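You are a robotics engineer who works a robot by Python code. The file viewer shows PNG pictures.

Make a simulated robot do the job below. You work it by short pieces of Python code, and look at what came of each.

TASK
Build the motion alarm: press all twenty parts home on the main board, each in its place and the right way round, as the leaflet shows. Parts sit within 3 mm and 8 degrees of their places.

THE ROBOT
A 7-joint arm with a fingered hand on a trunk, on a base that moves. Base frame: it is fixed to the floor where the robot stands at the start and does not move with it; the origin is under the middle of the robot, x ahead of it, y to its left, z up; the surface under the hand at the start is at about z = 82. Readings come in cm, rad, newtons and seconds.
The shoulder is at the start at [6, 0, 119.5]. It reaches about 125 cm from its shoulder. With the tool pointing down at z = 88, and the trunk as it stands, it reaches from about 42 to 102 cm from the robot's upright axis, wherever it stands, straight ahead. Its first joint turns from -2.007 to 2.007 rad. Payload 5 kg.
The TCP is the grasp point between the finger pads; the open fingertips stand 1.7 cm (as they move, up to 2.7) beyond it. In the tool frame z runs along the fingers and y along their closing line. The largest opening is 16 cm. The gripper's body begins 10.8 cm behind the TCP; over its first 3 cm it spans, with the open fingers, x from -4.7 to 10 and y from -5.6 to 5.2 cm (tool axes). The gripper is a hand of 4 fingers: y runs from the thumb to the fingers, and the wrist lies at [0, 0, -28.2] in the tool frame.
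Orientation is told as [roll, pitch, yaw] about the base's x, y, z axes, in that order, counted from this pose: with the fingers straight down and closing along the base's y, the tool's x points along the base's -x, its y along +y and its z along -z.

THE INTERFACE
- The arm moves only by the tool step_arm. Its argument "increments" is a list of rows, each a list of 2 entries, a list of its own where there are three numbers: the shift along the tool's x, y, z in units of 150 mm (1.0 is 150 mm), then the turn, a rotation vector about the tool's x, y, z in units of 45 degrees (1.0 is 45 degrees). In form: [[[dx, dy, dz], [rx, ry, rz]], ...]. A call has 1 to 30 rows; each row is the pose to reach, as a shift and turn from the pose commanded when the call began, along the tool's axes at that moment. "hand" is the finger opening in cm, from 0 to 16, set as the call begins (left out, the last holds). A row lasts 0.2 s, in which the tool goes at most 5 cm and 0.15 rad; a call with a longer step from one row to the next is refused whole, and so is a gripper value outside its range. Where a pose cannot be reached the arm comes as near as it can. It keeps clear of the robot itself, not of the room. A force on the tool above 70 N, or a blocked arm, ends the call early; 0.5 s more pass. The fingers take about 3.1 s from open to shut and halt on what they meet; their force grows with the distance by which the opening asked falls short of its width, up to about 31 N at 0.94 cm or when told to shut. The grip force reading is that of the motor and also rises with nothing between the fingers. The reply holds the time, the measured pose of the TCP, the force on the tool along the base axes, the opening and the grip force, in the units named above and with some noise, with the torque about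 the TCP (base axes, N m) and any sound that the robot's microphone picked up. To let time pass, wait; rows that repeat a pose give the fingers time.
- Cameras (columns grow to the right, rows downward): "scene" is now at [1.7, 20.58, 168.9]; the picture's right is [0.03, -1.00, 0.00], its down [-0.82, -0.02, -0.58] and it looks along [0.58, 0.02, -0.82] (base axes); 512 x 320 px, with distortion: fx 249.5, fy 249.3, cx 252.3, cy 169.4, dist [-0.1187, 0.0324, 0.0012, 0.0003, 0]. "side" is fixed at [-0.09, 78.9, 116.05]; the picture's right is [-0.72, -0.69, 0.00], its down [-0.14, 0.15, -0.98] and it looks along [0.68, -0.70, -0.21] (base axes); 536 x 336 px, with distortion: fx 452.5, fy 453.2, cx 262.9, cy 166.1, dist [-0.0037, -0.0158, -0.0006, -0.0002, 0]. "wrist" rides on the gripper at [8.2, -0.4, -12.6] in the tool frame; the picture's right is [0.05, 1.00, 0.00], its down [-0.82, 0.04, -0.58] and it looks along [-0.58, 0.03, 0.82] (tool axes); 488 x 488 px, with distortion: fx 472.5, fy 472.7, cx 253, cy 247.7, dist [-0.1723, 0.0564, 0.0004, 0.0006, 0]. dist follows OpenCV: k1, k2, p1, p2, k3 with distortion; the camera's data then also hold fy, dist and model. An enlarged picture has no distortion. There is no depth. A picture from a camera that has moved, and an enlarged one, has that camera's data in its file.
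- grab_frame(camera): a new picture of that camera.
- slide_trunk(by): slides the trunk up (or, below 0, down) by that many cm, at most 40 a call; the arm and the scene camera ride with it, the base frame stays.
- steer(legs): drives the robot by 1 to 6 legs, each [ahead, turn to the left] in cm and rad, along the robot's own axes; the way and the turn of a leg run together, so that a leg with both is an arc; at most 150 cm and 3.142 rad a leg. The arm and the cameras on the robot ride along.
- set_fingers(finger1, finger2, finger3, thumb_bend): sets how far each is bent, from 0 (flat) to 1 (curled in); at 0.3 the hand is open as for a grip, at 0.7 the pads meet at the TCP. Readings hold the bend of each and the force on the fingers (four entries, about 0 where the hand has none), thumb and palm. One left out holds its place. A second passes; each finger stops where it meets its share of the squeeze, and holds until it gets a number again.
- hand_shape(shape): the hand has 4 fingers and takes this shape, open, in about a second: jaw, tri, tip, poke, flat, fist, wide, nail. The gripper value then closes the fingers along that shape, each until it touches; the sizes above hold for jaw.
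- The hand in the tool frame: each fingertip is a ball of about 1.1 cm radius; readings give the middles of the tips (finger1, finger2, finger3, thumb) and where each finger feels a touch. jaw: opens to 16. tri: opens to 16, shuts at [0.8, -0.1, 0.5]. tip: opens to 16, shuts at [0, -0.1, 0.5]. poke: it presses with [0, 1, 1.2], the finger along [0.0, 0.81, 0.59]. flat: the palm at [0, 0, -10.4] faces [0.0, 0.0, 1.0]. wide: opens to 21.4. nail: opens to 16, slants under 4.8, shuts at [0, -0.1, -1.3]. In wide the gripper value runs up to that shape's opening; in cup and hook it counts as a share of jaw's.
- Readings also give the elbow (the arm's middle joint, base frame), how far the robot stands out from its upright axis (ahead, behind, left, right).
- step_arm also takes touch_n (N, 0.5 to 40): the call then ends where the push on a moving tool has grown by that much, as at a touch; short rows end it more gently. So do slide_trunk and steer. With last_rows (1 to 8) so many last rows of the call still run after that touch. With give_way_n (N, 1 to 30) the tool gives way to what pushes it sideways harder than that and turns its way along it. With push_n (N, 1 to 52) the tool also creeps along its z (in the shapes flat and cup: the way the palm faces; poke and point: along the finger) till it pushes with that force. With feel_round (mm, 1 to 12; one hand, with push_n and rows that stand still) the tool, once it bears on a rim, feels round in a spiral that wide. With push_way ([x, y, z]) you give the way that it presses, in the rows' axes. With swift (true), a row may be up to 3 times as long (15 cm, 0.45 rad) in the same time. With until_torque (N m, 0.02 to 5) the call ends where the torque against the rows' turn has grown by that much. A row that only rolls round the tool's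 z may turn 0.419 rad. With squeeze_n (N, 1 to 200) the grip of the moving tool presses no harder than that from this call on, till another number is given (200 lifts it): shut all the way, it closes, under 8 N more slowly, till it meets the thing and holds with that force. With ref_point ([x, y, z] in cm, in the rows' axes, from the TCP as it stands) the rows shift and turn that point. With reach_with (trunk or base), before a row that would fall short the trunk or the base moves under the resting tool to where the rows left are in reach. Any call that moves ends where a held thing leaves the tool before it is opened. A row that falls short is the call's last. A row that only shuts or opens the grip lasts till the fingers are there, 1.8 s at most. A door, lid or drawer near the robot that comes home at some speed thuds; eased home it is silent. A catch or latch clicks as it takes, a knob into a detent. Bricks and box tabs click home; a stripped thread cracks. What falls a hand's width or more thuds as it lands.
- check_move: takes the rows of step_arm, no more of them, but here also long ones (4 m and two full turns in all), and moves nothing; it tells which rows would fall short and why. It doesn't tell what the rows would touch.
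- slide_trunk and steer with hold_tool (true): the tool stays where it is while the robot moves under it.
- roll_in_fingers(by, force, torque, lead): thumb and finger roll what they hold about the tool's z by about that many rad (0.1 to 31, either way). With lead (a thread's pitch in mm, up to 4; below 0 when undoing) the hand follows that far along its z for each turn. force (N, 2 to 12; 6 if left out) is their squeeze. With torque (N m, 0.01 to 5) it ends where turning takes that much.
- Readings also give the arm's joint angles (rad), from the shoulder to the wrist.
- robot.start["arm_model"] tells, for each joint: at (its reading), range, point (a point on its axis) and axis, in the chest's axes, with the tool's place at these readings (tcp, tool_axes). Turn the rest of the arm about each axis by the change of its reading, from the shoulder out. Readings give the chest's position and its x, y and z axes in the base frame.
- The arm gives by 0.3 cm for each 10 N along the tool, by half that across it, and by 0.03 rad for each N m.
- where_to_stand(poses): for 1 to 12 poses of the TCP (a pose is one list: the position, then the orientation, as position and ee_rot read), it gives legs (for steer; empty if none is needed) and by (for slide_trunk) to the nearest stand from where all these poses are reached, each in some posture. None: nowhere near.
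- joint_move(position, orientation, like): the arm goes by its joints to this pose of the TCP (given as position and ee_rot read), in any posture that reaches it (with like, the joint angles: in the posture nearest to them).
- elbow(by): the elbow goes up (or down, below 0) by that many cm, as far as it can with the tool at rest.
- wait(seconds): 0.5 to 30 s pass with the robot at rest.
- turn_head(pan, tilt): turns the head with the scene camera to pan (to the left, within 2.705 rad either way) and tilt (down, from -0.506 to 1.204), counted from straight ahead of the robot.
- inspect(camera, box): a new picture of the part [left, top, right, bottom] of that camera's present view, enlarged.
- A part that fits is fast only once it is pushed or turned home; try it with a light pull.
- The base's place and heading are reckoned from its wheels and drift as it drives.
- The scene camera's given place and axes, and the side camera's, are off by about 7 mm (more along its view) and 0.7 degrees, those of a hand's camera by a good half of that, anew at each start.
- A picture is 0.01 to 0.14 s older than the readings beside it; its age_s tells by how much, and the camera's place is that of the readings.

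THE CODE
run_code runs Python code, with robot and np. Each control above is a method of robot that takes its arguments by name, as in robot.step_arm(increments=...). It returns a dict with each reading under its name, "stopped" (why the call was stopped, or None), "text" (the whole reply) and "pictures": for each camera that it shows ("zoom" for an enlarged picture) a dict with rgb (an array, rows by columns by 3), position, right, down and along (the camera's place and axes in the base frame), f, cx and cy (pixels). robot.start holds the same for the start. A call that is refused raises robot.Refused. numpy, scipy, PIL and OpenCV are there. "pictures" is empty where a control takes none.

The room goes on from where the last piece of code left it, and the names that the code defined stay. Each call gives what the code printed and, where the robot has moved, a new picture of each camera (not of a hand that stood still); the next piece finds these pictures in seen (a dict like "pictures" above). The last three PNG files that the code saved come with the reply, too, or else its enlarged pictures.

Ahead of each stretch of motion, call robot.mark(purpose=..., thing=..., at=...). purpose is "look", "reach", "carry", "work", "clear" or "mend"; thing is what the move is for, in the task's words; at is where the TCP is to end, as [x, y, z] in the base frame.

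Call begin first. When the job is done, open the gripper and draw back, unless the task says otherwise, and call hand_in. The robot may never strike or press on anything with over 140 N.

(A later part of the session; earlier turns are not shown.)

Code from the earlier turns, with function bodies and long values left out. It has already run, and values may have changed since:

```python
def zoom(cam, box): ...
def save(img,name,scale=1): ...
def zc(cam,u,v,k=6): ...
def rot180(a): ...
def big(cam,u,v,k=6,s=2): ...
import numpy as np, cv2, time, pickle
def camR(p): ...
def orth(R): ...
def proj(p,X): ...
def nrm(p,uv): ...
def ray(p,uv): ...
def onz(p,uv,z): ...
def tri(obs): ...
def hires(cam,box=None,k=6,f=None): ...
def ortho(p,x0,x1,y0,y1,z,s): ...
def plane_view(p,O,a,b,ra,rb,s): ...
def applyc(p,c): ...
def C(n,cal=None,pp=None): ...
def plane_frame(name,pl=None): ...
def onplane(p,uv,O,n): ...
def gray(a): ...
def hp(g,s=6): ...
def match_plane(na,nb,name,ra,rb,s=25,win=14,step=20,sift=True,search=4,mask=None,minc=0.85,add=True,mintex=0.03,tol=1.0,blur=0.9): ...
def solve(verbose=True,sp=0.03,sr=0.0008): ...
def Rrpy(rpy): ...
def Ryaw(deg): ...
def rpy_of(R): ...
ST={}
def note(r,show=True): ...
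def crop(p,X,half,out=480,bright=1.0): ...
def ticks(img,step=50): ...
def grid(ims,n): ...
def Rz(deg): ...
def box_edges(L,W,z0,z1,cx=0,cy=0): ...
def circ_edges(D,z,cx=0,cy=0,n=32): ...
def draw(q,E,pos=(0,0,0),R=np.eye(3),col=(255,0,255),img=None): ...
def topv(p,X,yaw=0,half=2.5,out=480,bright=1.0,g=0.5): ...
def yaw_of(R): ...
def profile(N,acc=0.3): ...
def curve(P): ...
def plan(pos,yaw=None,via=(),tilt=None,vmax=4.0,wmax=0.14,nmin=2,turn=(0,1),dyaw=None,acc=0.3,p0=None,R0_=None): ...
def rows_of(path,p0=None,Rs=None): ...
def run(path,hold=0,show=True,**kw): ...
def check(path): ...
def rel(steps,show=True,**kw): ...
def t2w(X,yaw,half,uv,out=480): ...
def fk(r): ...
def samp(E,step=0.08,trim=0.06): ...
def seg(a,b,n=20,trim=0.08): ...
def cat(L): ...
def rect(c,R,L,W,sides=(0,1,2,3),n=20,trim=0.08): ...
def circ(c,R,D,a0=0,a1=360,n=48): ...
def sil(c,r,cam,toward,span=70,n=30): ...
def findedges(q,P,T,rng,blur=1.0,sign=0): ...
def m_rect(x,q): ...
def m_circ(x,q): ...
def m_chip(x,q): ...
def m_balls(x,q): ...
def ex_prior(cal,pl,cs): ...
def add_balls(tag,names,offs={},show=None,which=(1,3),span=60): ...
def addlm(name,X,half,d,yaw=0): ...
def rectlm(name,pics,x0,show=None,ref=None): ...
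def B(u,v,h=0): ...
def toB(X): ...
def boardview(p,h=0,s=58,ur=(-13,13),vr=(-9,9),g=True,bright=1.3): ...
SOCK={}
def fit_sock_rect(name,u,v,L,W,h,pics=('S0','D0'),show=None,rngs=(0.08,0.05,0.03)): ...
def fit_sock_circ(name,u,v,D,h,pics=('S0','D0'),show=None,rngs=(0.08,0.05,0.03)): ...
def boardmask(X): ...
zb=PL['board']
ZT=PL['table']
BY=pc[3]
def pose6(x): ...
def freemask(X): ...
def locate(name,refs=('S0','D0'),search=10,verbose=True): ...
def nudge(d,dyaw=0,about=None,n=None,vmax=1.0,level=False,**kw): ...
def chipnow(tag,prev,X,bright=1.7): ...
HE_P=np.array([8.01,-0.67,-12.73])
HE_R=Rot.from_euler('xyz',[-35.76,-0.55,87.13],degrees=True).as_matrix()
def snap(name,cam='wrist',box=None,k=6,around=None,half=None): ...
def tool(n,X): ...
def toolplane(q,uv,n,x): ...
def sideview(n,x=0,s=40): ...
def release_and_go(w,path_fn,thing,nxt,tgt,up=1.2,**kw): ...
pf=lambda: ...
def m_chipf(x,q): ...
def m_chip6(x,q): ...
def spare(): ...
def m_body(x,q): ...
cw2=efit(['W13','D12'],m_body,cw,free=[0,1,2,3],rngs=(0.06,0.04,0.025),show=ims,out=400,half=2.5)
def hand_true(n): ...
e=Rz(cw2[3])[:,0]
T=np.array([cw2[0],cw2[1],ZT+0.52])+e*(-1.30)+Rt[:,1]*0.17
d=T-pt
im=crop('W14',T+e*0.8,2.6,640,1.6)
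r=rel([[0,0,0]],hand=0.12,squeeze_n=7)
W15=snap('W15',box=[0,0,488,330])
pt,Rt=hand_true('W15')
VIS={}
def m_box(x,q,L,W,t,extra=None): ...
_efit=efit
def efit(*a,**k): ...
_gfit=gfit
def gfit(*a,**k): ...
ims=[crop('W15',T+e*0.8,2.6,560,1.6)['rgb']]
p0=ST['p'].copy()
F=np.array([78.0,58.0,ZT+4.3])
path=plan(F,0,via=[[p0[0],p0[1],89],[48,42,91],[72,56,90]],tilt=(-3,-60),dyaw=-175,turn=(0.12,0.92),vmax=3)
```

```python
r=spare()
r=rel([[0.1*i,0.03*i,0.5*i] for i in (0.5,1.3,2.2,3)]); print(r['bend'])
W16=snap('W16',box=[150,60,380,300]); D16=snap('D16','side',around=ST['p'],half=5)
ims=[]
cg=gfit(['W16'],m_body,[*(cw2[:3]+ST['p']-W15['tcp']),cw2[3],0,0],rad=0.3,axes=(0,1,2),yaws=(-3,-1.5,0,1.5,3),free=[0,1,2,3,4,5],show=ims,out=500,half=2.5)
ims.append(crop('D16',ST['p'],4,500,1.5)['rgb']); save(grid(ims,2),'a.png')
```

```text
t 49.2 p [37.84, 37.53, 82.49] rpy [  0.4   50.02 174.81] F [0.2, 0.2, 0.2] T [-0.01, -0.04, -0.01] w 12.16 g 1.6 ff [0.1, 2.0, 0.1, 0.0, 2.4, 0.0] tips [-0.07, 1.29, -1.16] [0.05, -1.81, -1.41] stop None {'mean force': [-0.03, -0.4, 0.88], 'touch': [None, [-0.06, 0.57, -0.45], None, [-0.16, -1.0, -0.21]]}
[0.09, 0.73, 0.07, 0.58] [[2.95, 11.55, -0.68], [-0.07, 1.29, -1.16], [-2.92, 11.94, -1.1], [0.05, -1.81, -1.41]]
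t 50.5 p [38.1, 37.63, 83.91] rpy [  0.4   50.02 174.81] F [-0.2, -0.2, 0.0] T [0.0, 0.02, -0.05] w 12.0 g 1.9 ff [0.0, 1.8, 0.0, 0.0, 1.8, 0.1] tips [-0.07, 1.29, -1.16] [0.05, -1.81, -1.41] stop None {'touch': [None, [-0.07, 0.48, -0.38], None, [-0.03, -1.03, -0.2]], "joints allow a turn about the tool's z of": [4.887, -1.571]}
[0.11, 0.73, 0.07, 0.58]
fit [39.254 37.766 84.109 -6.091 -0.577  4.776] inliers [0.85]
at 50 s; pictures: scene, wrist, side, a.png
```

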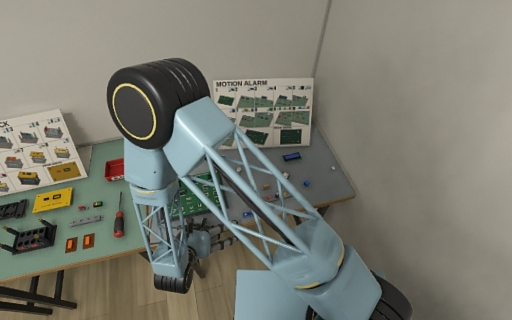

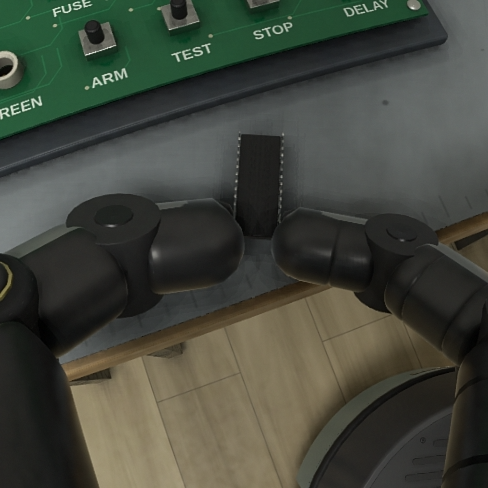

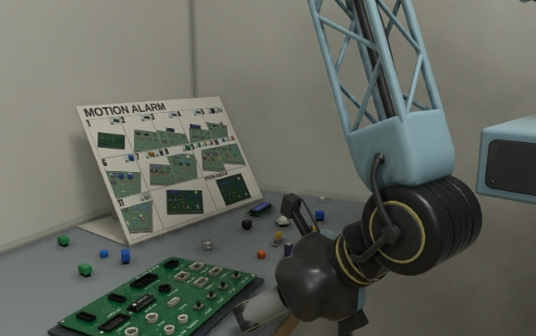

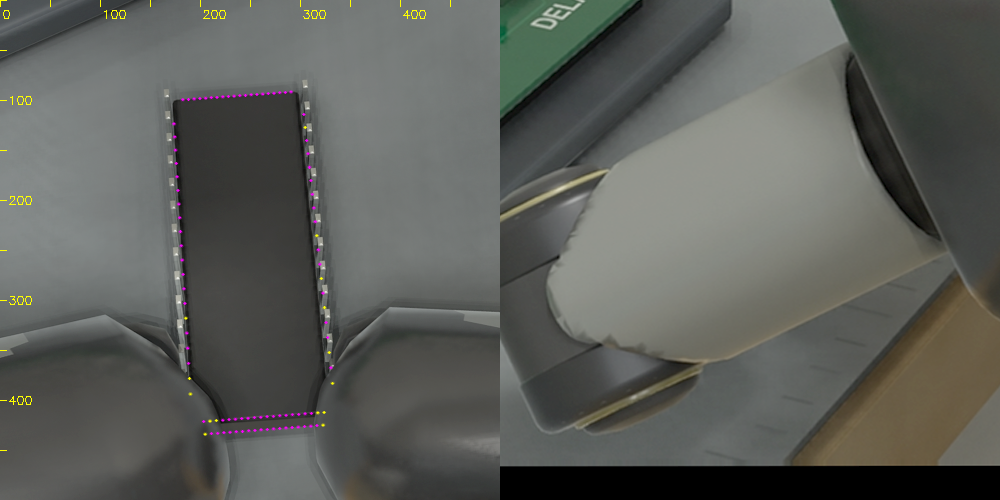

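```python
r=rel([[0,0,0]],hand=0,squeeze_n=5); print(r['bend'])
W17=snap('W17',box=[150,60,380,300])
ims=[]
cg=gfit(['W17'],m_body,cg,rad=0.18,axes=(0,1,2),yaws=(-1.5,0,1.5),free=[0,1,2,3,4,5],show=ims,out=500,half=2.5)
save(ims[0],'a.png')
```

```text
t 51.2 p [38.1, 37.63, 83.91] rpy [  0.4   50.02 174.81] F [0.5, -0.2, 0.6] T [0.01, 0.0, 0.0] w 0.7 g 3.1 ff [0.1, 2.2, 0.0, 0.0, 2.3, 0.1] tips [-0.07, 1.29, -1.16] [0.05, -1.81, -1.41] stop None {'mean force': [-0.34, 0.05, -0.01], 'touch': [None, [-0.08, 0.47, -0.32], None, [-0.15, -0.89, -0.17]], "joints allow a turn about the tool's z of": [4.887, -1.571]}
[0.1, 0.73, 0.09, 0.58]
fit [39.433 37.791 83.59  -5.037  0.784 -0.403] inliers [0.86]
at 51 s; pictures: scene, wrist, side, a.png
```

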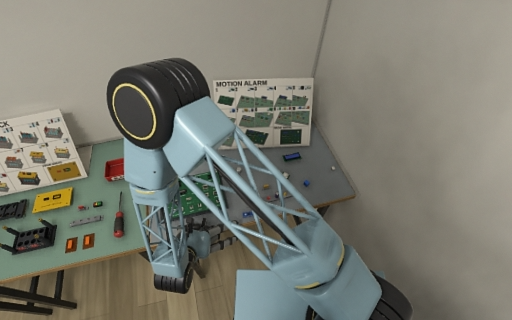

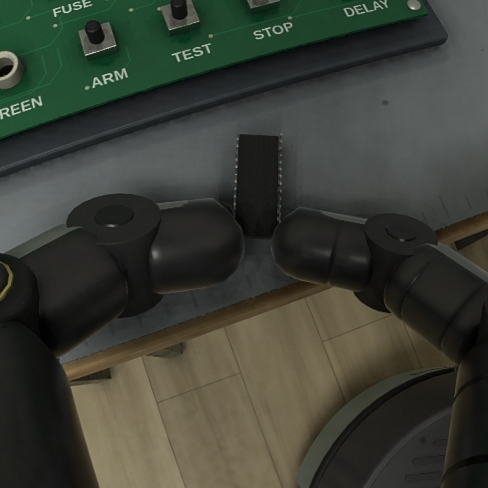

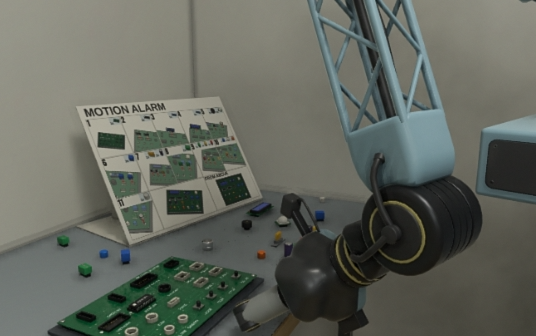

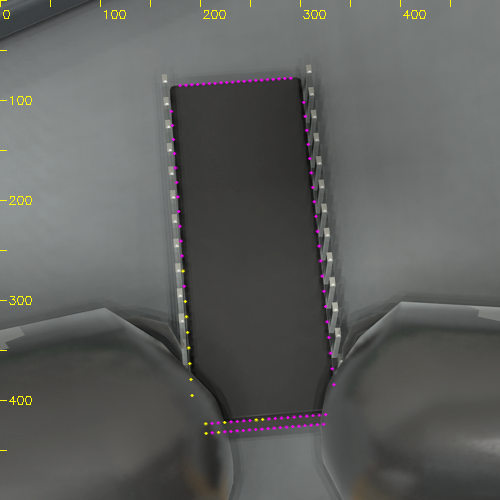

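```python
p0=ST['p'].copy()
F=np.array([78.5,58.0,ZT+4.5])
path=plan(F,0,via=[[p0[0]+1,p0[1]+0.5,88.5],[48,42,90.5],[78,57.7,92]],tilt=(-3,-60),dyaw=-175,turn=(0.08,0.92),vmax=3,acc=0.2); print(len(path))
print(min((p+R@[10.7,-0.5,-14])[2] for p,R in path[:-6]), [(p+R@[10.7,-0.5,-14]).round(1) for p,R in path[-12::2]])
robot.mark(purpose='mend',thing='second memory chip',at=F.tolist())
r=run(path,hold=1); print(r['bend'],r['fingertips'])
if not r['stopped']:
    W18=snap('W18',box=[150,40,380,300]); D18=snap('D18','side',around=ST['p'],half=8); S18=snap('S18','scene',around=ST['p'],half=10)
    save(grid([crop(n,ST['p']+[0,0,-1.5],h,500,1.5)['rgb'] for n,h in [('W18',3),('D18',5),('S18',9)]],3),'a.png')
```

```text
39
87.15412689710465 [array([55.7, 44. , 94.8]), array([56.4, 49. , 91.9]), array([58.2, 54.3, 88.6]), array([60. , 56.6, 86.5]), array([60.8, 57.1, 85.2]), array([61. , 57.2, 84.4])]
t 55.7 p [58.67, 47.6, 91.05] rpy [ 1.43 -7.1  84.  ] F [-0.9, 0.0, 0.4] T [0.01, -0.04, -0.04] w 0.67 g 3.2 ff [0.0, 4.5, 0.0, 0.1, 4.5, 0.0] tips [0.03, 1.23, -1.2] [0.05, -1.81, -1.41] stop None {'touch': [None, [-0.09, 0.5, -0.15], None, [-0.07, -1.05, -0.21]], "joints allow a turn about the tool's z of": [6.109, -1.396]}
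t 60.5 p [78.41, 58.19, 86.58] rpy [  4.93 -59.76  -2.58] F [-0.1, -0.4, 0.1] T [0.02, -0.01, -0.01] w 0.57 g 3.3 ff [0.0, 3.9, 0.0, 0.1, 4.0, 0.1] tips [0.01, 1.36, -1.05] [0.05, -1.81, -1.41] stop None {'touch': [None, [-0.11, 0.65, -0.15], None, [0.01, -0.88, -0.19]], "joints allow a turn about the tool's z of": [4.363, -4.189]}
[0.15, 0.73, 0.15, 0.59] [[3.0, 10.85, -0.34], [0.01, 1.36, -1.05], [-2.98, 10.86, -0.33], [0.05, -1.81, -1.41]]
at 60 s; pictures: scene, wrist, side, a.png
```

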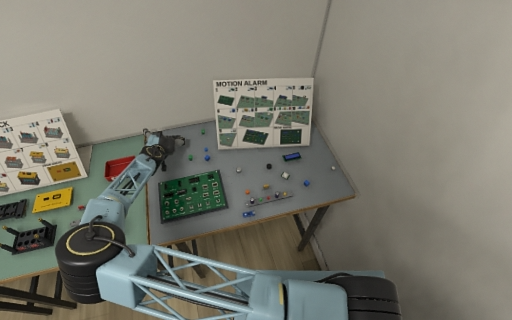

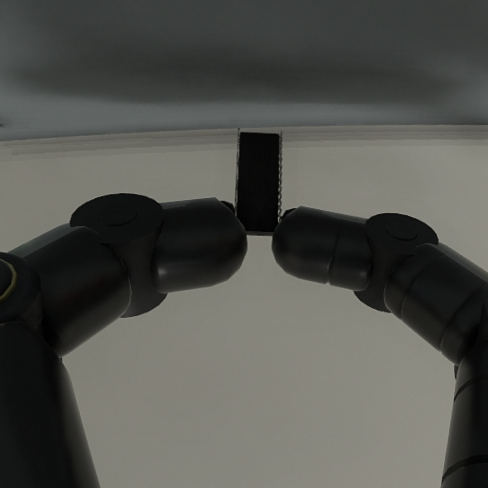

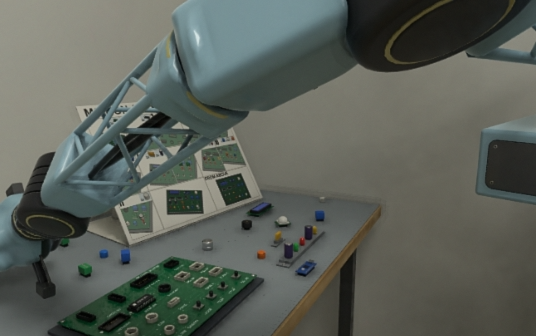

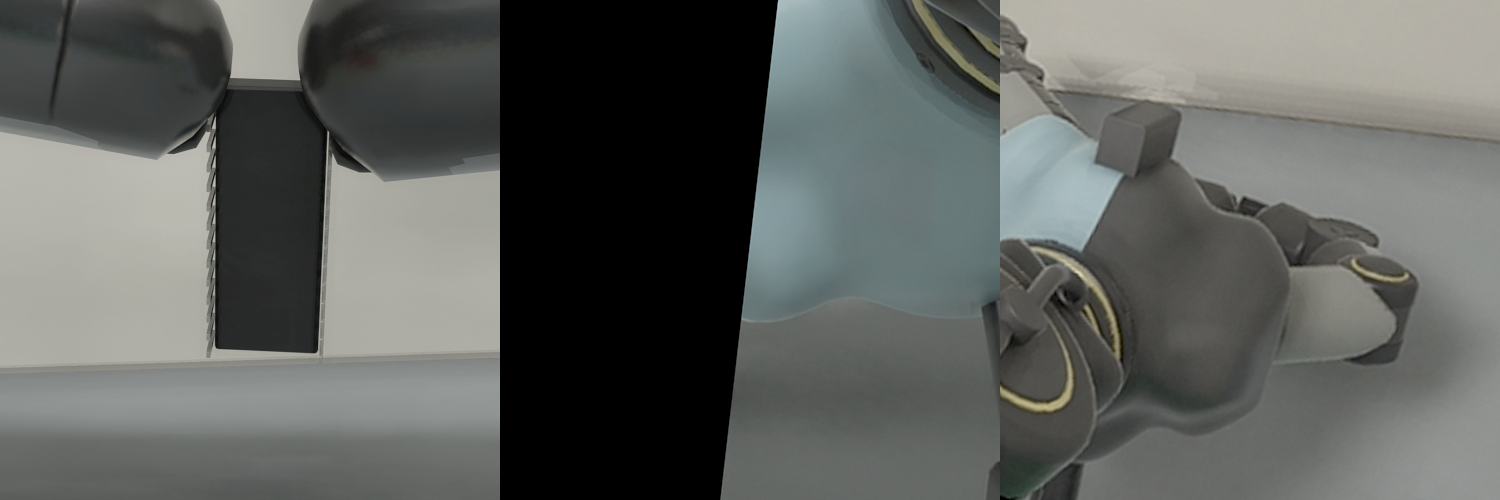

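```python
for nm,v,rad in [('spare',[3,10.85,-0.34],1.1),('pin edge',[2.23,-0.2,2.18],0),('cam',[10.7,-0.5,-14],0)]:
    print(nm,(ST['p']+ST['R']@v)[2]-rad-ZT)
r=rel([[-0.02*i,0,-0.2*i] for i in range(1,8)],touch_n=2)
r=rel([[0,0,0]],hand=3.2,squeeze_n=200)
W19=snap('W19',box=[120,30,400,260])
save(crop('W19',ST['p']+[0,0,-2],3.5,600,1.6)['rgb'],'a.png')
```

```text
spare 1.436027635266285
pin edge 1.458775565995893
cam 2.2470343029803956
t 62.2 p [78.24, 58.17, 85.21] rpy [  5.04 -59.76  -2.58] F [0.5, -0.1, -0.2] T [0.0, 0.0, -0.01] w 0.57 g 3.4 ff [0.0, 3.8, 0.0, 0.0, 4.0, 0.1] tips [0.01, 1.36, -1.05] [0.05, -1.81, -1.41] stop None {'touch': [None, [-0.09, 0.6, -0.2], None, [0.0, -0.93, -0.22]], "joints allow a turn about the tool's z of": [4.363, -4.189]}
t 64.0 p [78.25, 58.15, 85.2] rpy [  4.93 -59.82  -2.41] F [-0.6, 0.0, 0.8] T [-0.01, -0.02, -0.02] w 3.17 g 0.0 ff [0.1, 0.0, 0.0, 0.1, 0.0, 0.1] tips [0.04, 2.73, -1.11] [-0.01, -2.89, -1.45] stop None {'mean force': [0.2, 0.01, 0.02], "joints allow a turn about the tool's z of": [4.363, -4.189]}
at 64 s; pictures: scene, wrist, side, a.png
```

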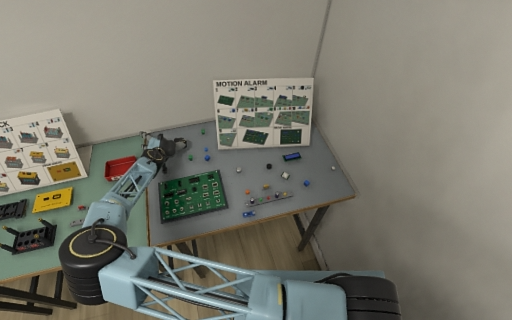

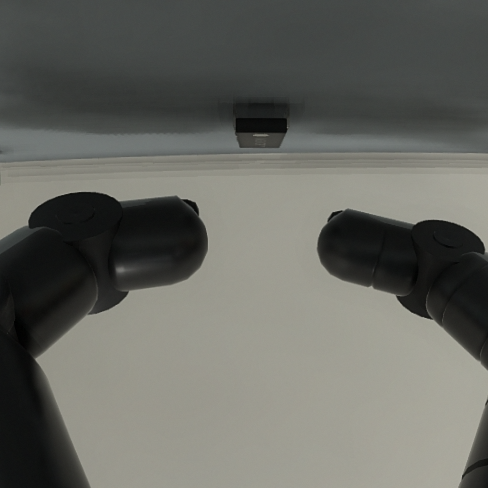

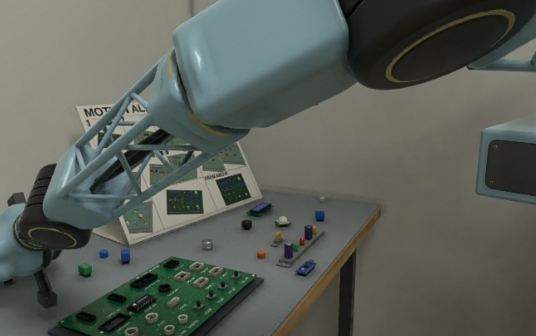

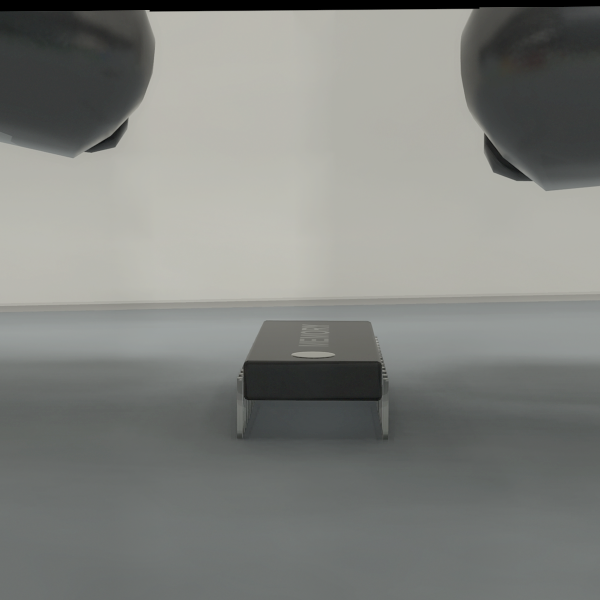

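```python
q=crop('W19',ST['p']+[0,0,-2],3.5,600,1.6)
a,b=ray(q,np.array([243,362.])),ray(q,np.array([382,362.])); dist=1.36/np.linalg.norm(a-b); near=q['position']+(a+b)/2*dist
a,b=ray(q,np.array([264,321.])),ray(q,np.array([372,321.])); dist=1.36/np.linalg.norm(a-b); far=q['position']+(a+b)/2*dist
print(near,far)
yw=np.degrees(np.arctan2(*(far-near)[[1,0]])); cc=(near+far)/2; print(cc,yw)
p0=ST['p'].copy(); tgt=np.array([cc[0],cc[1]+0.1,84.6])
path=plan(tgt,yw,via=[[p0[0]-0.3,p0[1],87.5]],tilt=(0,0),vmax=1.5); print(len(path))
robot.mark(purpose='reach',thing='second memory chip',at=tgt.tolist())
r=run(path,hold=1,hand=1.9)
W20=snap('W20',around=cc,half=3.5); S20=snap('S20','scene',around=cc,half=8)
ims=[]
cw=gfit(['W20'],m_chip6,[cc[0],cc[1],82.83,yw+180,0,0],rad=0.6,yaws=(-4,-2,0,2,4),free=[0,1,3],show=ims,out=450)
cw2=efit(['W20'],m_chip6,cw,free=[0,1,2,3],rngs=(0.05,0.03,0.025),show=ims,out=450)
print((cw[:3]-ST['p'])@ST['R'],(cw2[:3]-ST['p'])@ST['R'])
save(grid(ims,2),'a.png')
```

```text
[75.78212013 57.83656855 82.82082714] [79.43432012 58.00612878 82.81729428]
[77.60822012 57.92134867 82.81906071] 2.6581553318183744
11
t 66.6 p [77.58, 58.2, 84.66] rpy [ 0.17 -0.17  2.23] F [-0.5, 0.2, 0.6] T [-0.02, 0.02, 0.01] w 1.86 g 0.1 ff [0.0, 0.0, 0.0, 0.0, 0.1, 0.0] tips [0.0, 1.98, -1.18] [-0.05, -2.11, -1.39] stop None {"joints allow a turn about the tool's z of": [4.189, -2.094]}
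fit [ 77.661  58.043  82.83  182.781   0.      0.   ] inliers [0.84]
fit [ 77.772  58.061  82.578 182.899   0.      0.   ] inliers [0.83]
[-0.06898302 -0.16600417  1.82972541] [-0.17998702 -0.15222976  2.08212781]
at 67 s; pictures: scene, wrist, side, a.png
```

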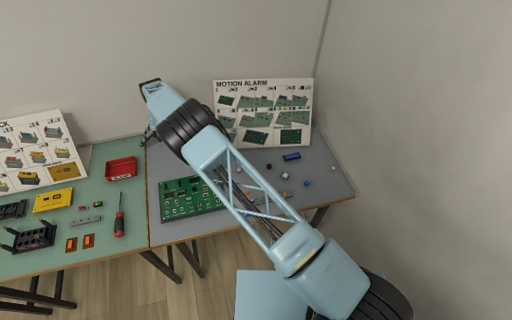

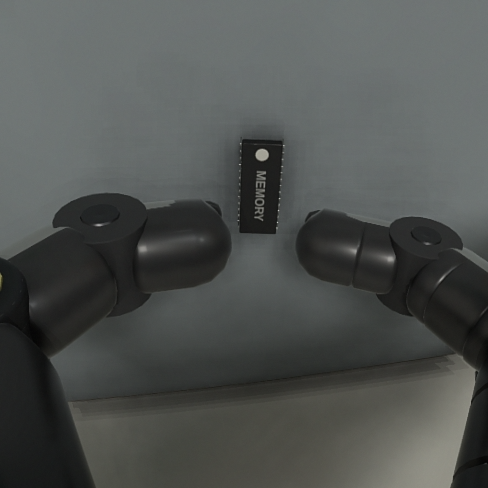

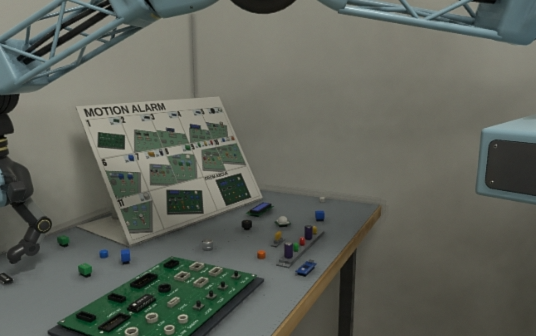

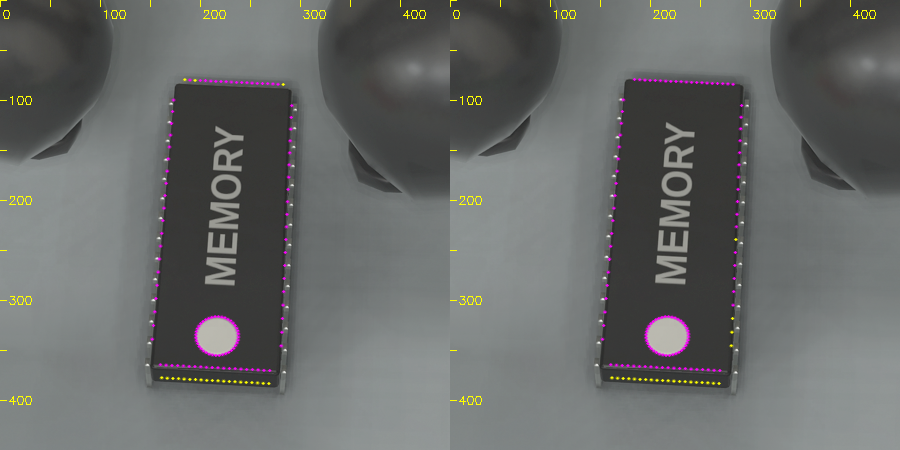

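```python
def m_chip6(x,q): return m_box(x,q,3.6,1.36,0.345,lambda c,R:[circ(c+R@[1.415,0,0.02],R,0.45,n=40)])
d=ST['R']@np.array([-0.03,0.03,0]); d[2]=82.36-ST['p'][2]
robot.mark(purpose='reach',thing='second memory chip',at=(ST['p']+d).tolist())
r=nudge(d,2.8-yaw_of(ST['R']),vmax=1.0)
r=rel([[0,0,0]],hand=0,squeeze_n=9); print(r['bend'])
W21=snap('W21',around=ST['p'],half=3.3); D21=snap('D21','side',[0,240,60,310])
ims=[]
cg=gfit(['W21'],m_chip6,[*cw[:2],82.83,cw[3],0,0],rad=0.24,yaws=(-1.5,0,1.5),free=[0,1,3,4],show=ims,out=500); print((cg[:3]-ST['p'])@ST['R'])
ims.append(crop('D21',cg[:3],2.8,500,1.6)['rgb']); save(grid(ims,2),'a.png')
```

```text
t 67.9 p [77.76, 58.1, 82.31] rpy [0.11 0.17 2.98] F [0.0, 0.1, 0.3] T [0.05, 0.01, -0.02] w 1.86 g 0.1 ff [0.0, 0.1, 0.0, 0.1, 0.0, 0.0] tips [0.0, 1.98, -1.18] [-0.05, -2.11, -1.39] stop None {"joints allow a turn about the tool's z of": [4.189, -2.094]}
t 69.4 p [77.76, 58.12, 82.34] rpy [0.11 0.17 2.98] F [0.3, -0.2, 2.0] T [0.19, 0.02, -0.02] w 0.48 g 9.1 ff [0.8, 5.5, 0.8, 0.0, 5.7, 0.1] tips [-0.06, 1.18, -1.18] [0.07, -1.67, -1.46] stop None {'mean force': [0.02, 0.1, 0.45], 'touch': [[3.13, 11.39, 0.42], [0.0, 0.48, -0.27], [-2.93, 11.43, 0.37], [0.02, -0.84, -0.16]], "joints allow a turn about the tool's z of": [4.189, -2.094]}
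[0.11, 0.74, 0.11, 0.59]
fit [ 77.71   57.837  82.83  180.202   5.497   0.   ] inliers [0.76]
[ 0.06590061 -0.27905314 -0.49036359]
at 69 s; pictures: scene, wrist, side, a.png
```

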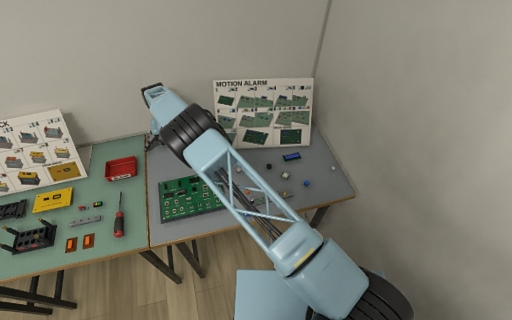

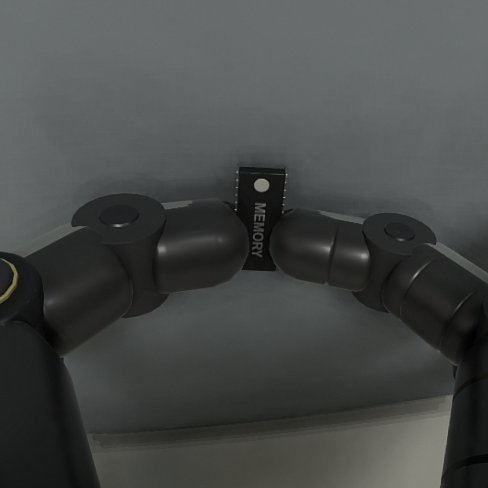

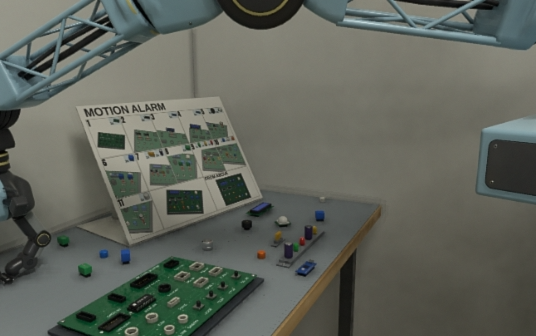

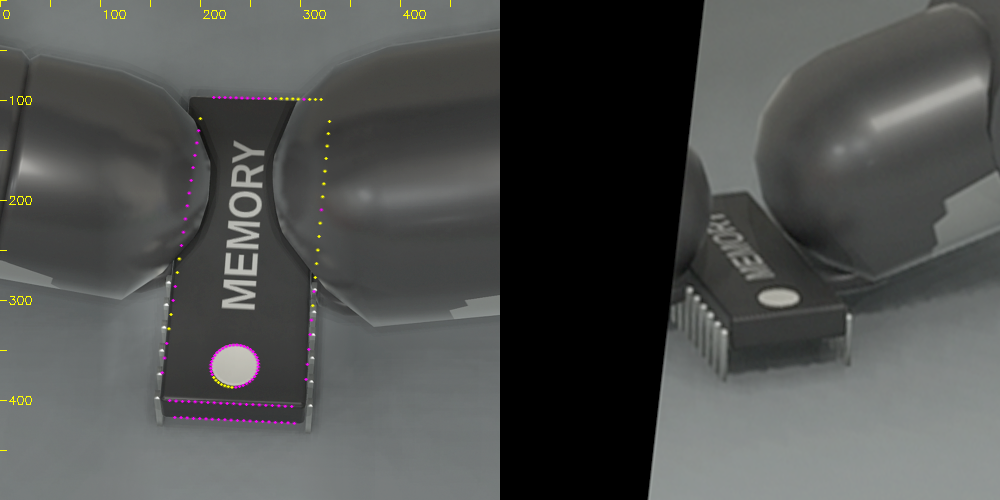

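```python
_findedges=findedges
def hidden(q,P):
    if 'tips' not in q: return np.zeros(len(P),bool)
    tp,Rt=q['tcp'],q['Rt']
    if q.get('cam')=='hand': Rt=camR(q).T@HE_R.T; tp=q['position']-Rt@HE_P
    h=np.zeros(len(P),bool); d=P-q['position']; L=np.linalg.norm(d,axis=1); d=d/L[:,None]
    for i,sg,rad in [(1,1,1.12),(3,-1,1.32)]:
        t=q['tips'][i]; back=np.array([0,sg*2.5,-0.8]) if t[2]<-0.6 else np.array([0,0,-2.6])
        for f in np.linspace(0,1.3,8):
            c=tp+Rt@(t+back*f)-q['position']; s=d@c
            h|=(np.linalg.norm(c-d*s[:,None],axis=1)<rad)&(s<L)
    return h
def findedges(q,P,T,rng,**k):
    uv,nn,g,pc=_findedges(q,P,T,rng,**k); return uv,nn,g*~hidden(q,P),pc
yaw=BY; off=np.array([0.05,-0.24,0])
tgt=B(*SOCK['memL'][:2])-Ryaw(yaw)@off; tgt[2]=zb+0.34+0.8+0.74-0.45
robot.mark(purpose='carry',thing='second memory chip',at=tgt.tolist())
p0=ST['p']
path=plan(tgt,yaw,via=[[p0[0],p0[1],88],[tgt[0],tgt[1],88.5]],turn=(0.1,0.9),vmax=3); print(len(path),tgt)
r=run(path,hold=1); print(r['bend'],r['fingertips'])
if not r['stopped']:
    W22=snap('W22',box=[30,120,470,470]); D22=snap('D22','side',around=ST['p'],half=4); locate('W22')
    ims=[]; pt,Rt=hand_true('W22')
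    ch=gfit(['W22','D22'],m_chip6,[*(pt+Rt@[0.05,-0.24,-0.45]),yaw+180,0,0],axes=(0,1,2),rad=0.18,yaws=(-1.5,0,1.5),show=ims,out=500,bright=1.7)
    print('chip in board',toB(ch[:3]),ch[3]-BY-180,'in tool',(ch[:3]-pt)@Rt,'tcp err',pt-ST['p'])
    save(grid(ims,2),'a.png')
```

```text
17 [50.60079218 53.33489592 85.11656442]
t 73.4 p [50.47, 53.24, 84.92] rpy [  0.     0.   -73.05] F [1.2, 0.4, 0.7] T [-0.01, -0.02, 0.01] w 0.42 g 9.4 ff [0.0, 7.5, 0.0, 0.0, 7.5, 0.1] tips [-0.06, 1.18, -1.18] [-0.04, -1.66, -1.29] stop None {'touch': [None, [-0.02, 0.54, -0.16], None, [-0.05, -0.74, -0.22]], "joints allow a turn about the tool's z of": [3.316, -4.363]}
[0.23, 0.74, 0.23, 0.59] [[2.94, 9.88, 0.35], [-0.06, 1.18, -1.18], [-3.04, 9.86, 0.25], [-0.04, -1.66, -1.29]]
located W22 835 rms 0.0065 span [21.1 14.1] [ 0.1261 -0.146  -0.2171  0.0003  0.0006  0.0011]
fit [ 50.255  53.512  85.459 105.44   -0.818  -0.5  ] inliers [0.67, 0.5]
chip in board [-8.63427793  2.18270247  1.77244741] -1.411840145292416 in tool [ 0.06737485 -0.24929314 -0.45139666] tcp err [0.04395149 0.27999977 0.08785771]
at 73 s; pictures: scene, wrist, side, a.png
```

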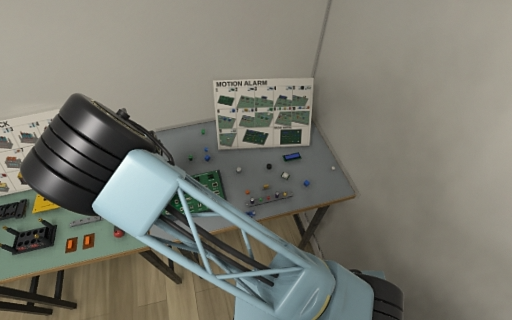

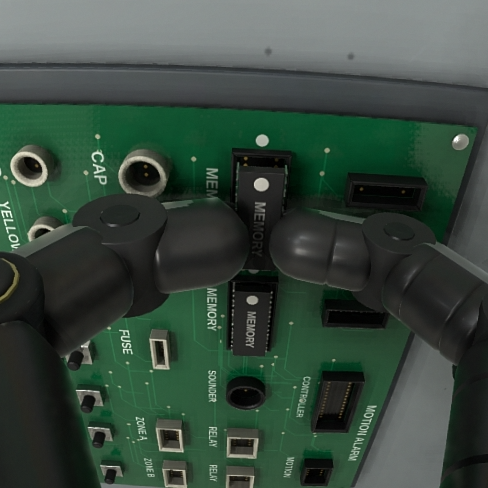

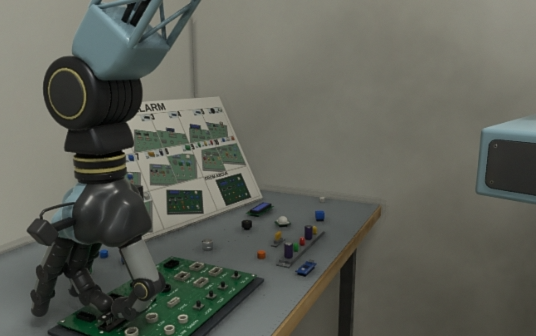

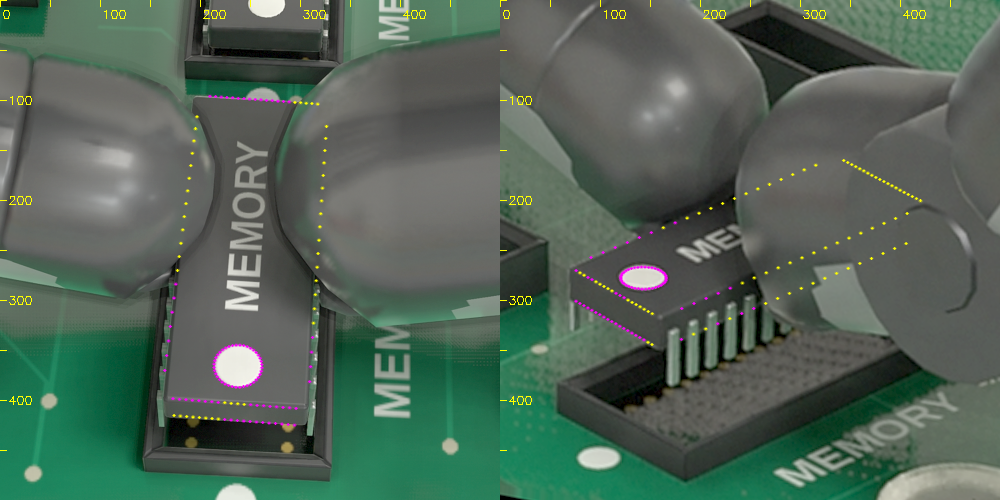

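```python
def tv(n,X,L,W,half=2.2,out=660,bright=1.8,yaw=None):
    im=topv(n,X,BY if yaw is None else yaw,half,out,bright,g=0); s=out/2/half; c=out/2
    if W is None: cv2.circle(im,(int(c*16),int(c*16)),int(L/2*s*16),(255,0,255),1,cv2.LINE_AA,4)
    else: cv2.rectangle(im,(int(round(c-L/2*s)),int(round(c-W/2*s))),(int(round(c+L/2*s)),int(round(c+W/2*s))),(255,0,255),1)
    cv2.drawMarker(im,(int(c),int(c)),(255,0,255),cv2.MARKER_CROSS,15,1)
    return ticks(im)
save(np.hstack([tv('W22',B(-8.634,2.22,1.772),3.6,1.36),tv('W22',B(-3.222,2.22,0.74),3.6,1.36)]),'a.png')
```

```text
at 73 s; pictures: a.png
```

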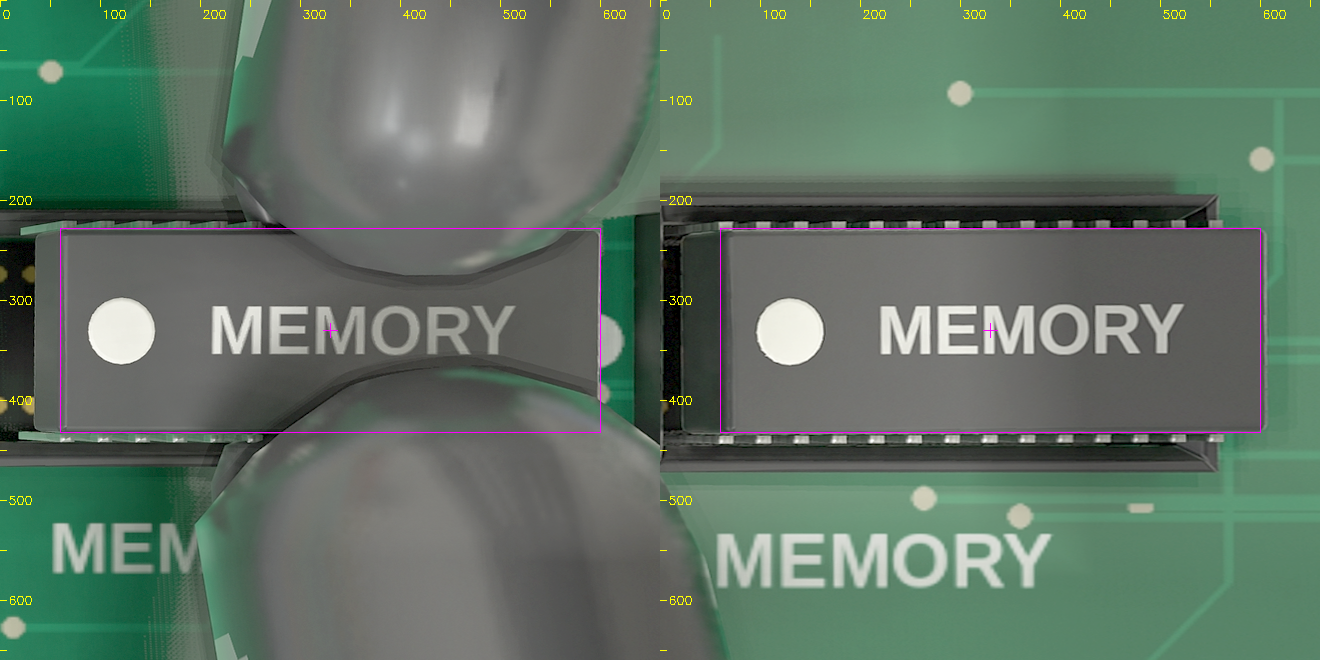

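```python
def insert(dxy,free,total,dyaw=0,about=None,touch=9,step=0.12):
    """shift by dxy within the first 'free' cm of the descent, then straight down to 'total', ending at the touch force"""
    p0=ST['p']; Rs=ST['R']; about=p0 if about is None else np.asarray(about); path=[]; dxy=np.array([dxy[0],dxy[1],0.])
    zs=[free*0.3,free*0.65,free]; gs=[0.6,1,1]
    while zs[-1]<total-1e-6: zs.append(min(total,zs[-1]+step)); gs.append(1)
    for z,g in zip(zs,gs):
        Q=Rz(dyaw*g); path.append((about+Q@(p0-about)+dxy*g-[0,0,z],Q@Rs))
    return run(path,touch_n=touch)
d=B(*SOCK['memL'][:2])-B(-8.634,2.22)
robot.mark(purpose='work',thing='second memory chip',at=(ST['p']+d-[0,0,1]).tolist())
r=insert(d,0.45,1.35,touch=8)
W23=snap('W23',box=[30,120,470,470]); D23=snap('D23','side',around=ST['p'],half=4); locate('W23')
save(np.hstack([tv('W23',B(-8.415,2.22,0.79),3.6,1.36,out=560),crop('D23',B(-8.415,2.22,0.5),3,560,1.7)['rgb']]),'a.png')
```

```text
t 75.8 p [50.53, 53.11, 83.94] rpy [  0.     0.   -73.05] F [-2.0, -1.3, 5.9] T [-0.01, 0.05, 0.01] w 0.51 g 9.5 ff [0.0, 9.5, 0.0, 0.0, 11.5, 0.0] tips [-0.06, 1.18, -1.18] [-0.03, -1.62, -1.36] stop None {'touch': [None, [0.06, 0.56, -0.31], None, [0.06, -0.86, -0.2]], "joints allow a turn about the tool's z of": [3.316, -4.363], 'heard': 'snap'}
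located W23 770 rms 0.0066 span [18.6 13.1] [ 0.099  -0.1082 -0.1129  0.0009  0.001   0.0001]
at 76 s; pictures: scene, wrist, side, a.png
```

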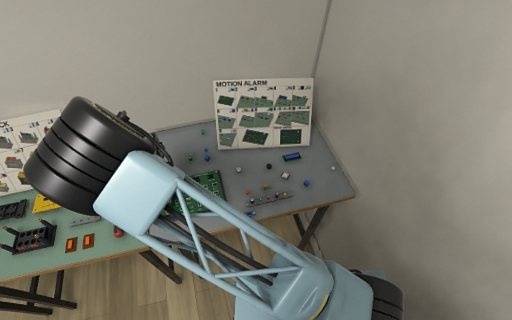

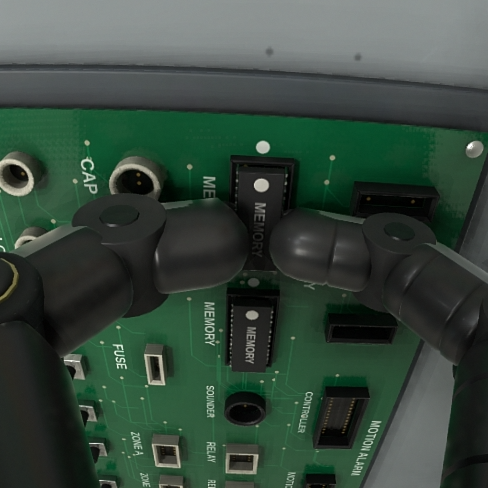

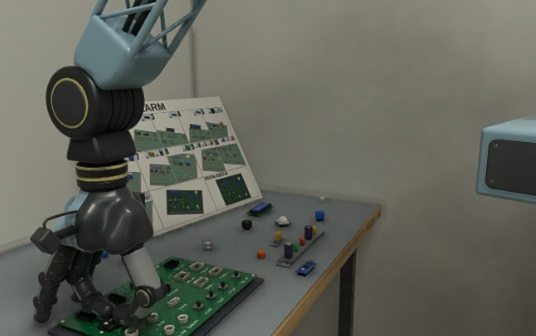

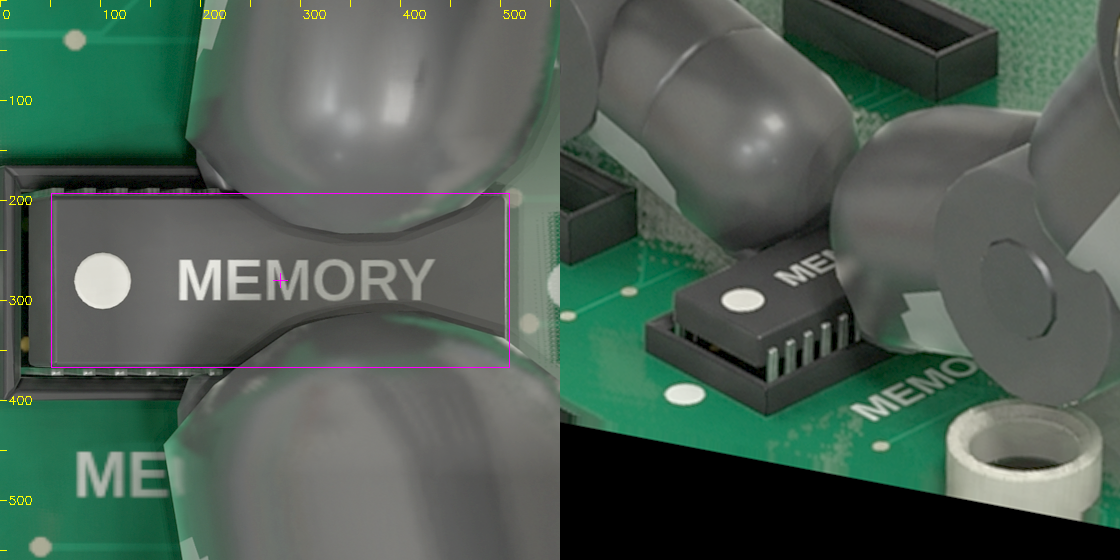

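```python
ims=[]
def m_boxf(x,q): return m_box(x,q,x[6],x[7],x[8])
ct=gfit(['S0','D0'],m_boxf,[43.7,21.5,82.82,-77,0,0,4.5,1.95,0.15],rad=0.48,yaws=(-3,-1.5,0,1.5,3),free=[0,1,2,3,6,7,8],rngs=(0.12,0.08,0.05,0.03),show=ims,out=480,half=3)
ims.append(topv('S0',ct[:3]+[2.5,0,0],ct[3],6,480,1.3,g=1))
save(grid(ims,3),'a.png')
print(ST['r']['elbow'],ST['r']['joint angles'])
```

```text
fit [ 43.946  21.329  82.805 -76.168   0.      0.      4.584   1.972   0.16 ] inliers [0.57, 0.82]
[21.35, 40.2, 145.52] [-1.26, 0.951, -0.545, 1.707, 0.721, 0.695, 0.033]
at 76 s; pictures: a.png
```

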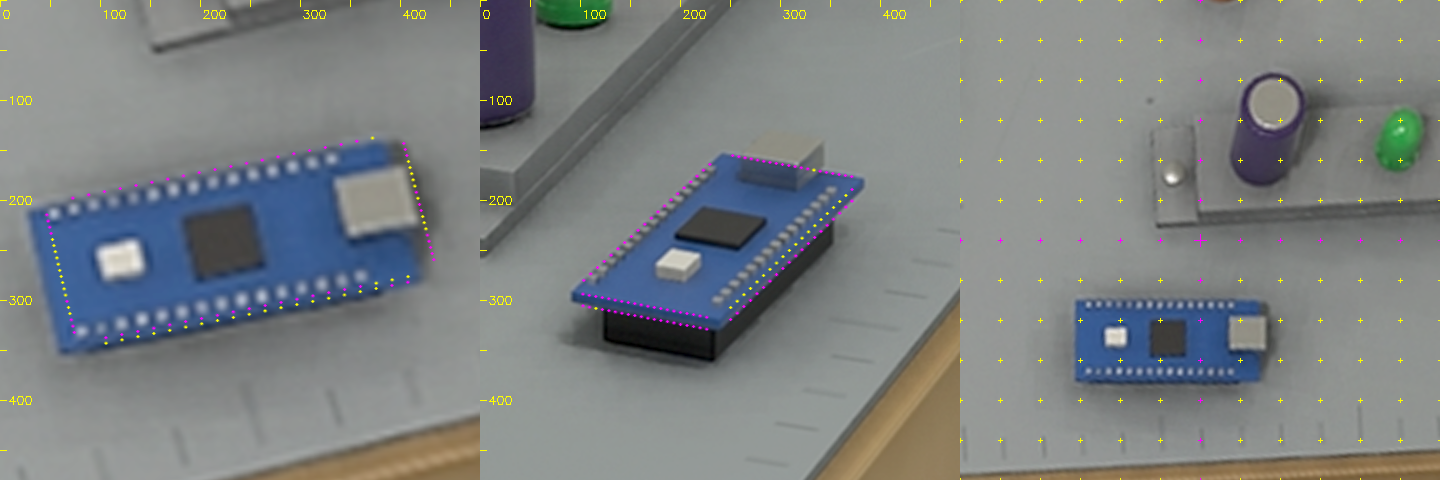

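```python
ct=np.array([43.85,21.53,82.85,-76.3,0,0]); yaw=ct[3]+180
tgt=ct[:3]-Rz(ct[3])@[0.4,0,0]-Ryaw(yaw)@[0,-0.15,0]; tgt[2]=84.9; p0=ST['p'].copy()
pf=lambda: plan(tgt,yaw,via=[[p0[0],p0[1],91.5],[tgt[0],tgt[1],93.5]],turn=(0.07,0.86),vmax=4.5,dyaw=176,acc=0.2)
print(len(pf())); check(pf())
r=release_and_go(2.3,pf,'second memory chip','controller',tgt); print(r['bend'],r['elbow'])
W24=snap('W24',around=ct[:3],half=5); D24=snap('D24','side',around=ct[:3],half=6)
def m_ctl(x,q): return m_box(x,q,4.6,2.0,0.16)
ims=[]
cw=gfit(['W24'],m_ctl,ct,rad=0.42,yaws=(-1.5,0,1.5),free=[0,1,3],show=ims,out=500,half=3.5)
ims.append(crop('D24',ct[:3]+[0,0,1],5,500,1.4)['rgb']); save(grid(ims,2),'a.png'); print((cw[:3]-ST['p'])@ST['R'])
```

```text
35
every row is in reach
fingertips at the last pose, as now bent (base frame): [[34.6, 16.6, 84.3], [42.4, 21.6, 85.8], [33.2, 22.5, 84.3], [45.2, 22.3, 86.0]]
t 77.9 p [50.53, 53.14, 83.91] rpy [  0.     0.   -73.05] F [0.9, 0.2, -0.5] T [0.01, -0.05, -0.04] w 2.26 g 0.0 ff [0.0, 0.0, 0.0, 0.1, 0.0, 0.1] tips [-0.07, 2.24, -1.17] [0.03, -2.43, -1.36] stop None {'mean force': [-0.11, -0.26, 0.17], "joints allow a turn about the tool's z of": [3.316, -4.363]}
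t 82.2 p [46.93, 36.72, 92.29] rpy [ 0.   -0.29 27.33] F [-0.6, -0.6, -0.4] T [0.05, 0.0, 0.04] w 2.27 g 0.0 ff [0.0, 0.1, 0.0, 0.0, 0.0, 0.0] tips [-0.07, 2.24, -1.17] [0.03, -2.43, -1.36] stop None {"joints allow a turn about the tool's z of": [5.411, -2.618]}
t 85.8 p [43.43, 21.87, 84.93] rpy [  0.06  -0.17 103.3 ] F [0.1, 0.6, -0.4] T [-0.02, -0.01, 0.01] w 2.27 g 0.1 ff [0.0, 0.0, 0.0, 0.0, 0.0, 0.0] tips [-0.07, 2.24, -1.17] [0.03, -2.43, -1.36] stop None {"joints allow a turn about the tool's z of": [6.283, -1.396]}
[0.01, 0.7, 0.02, 0.55] [34.79, 13.75, 158.11]
fit [ 43.88   21.512  82.85  -76.083   0.      0.   ] inliers [0.92]
[ 0.45820051 -0.3578531   2.07827794]
at 86 s; pictures: scene, wrist, side, a.png
```

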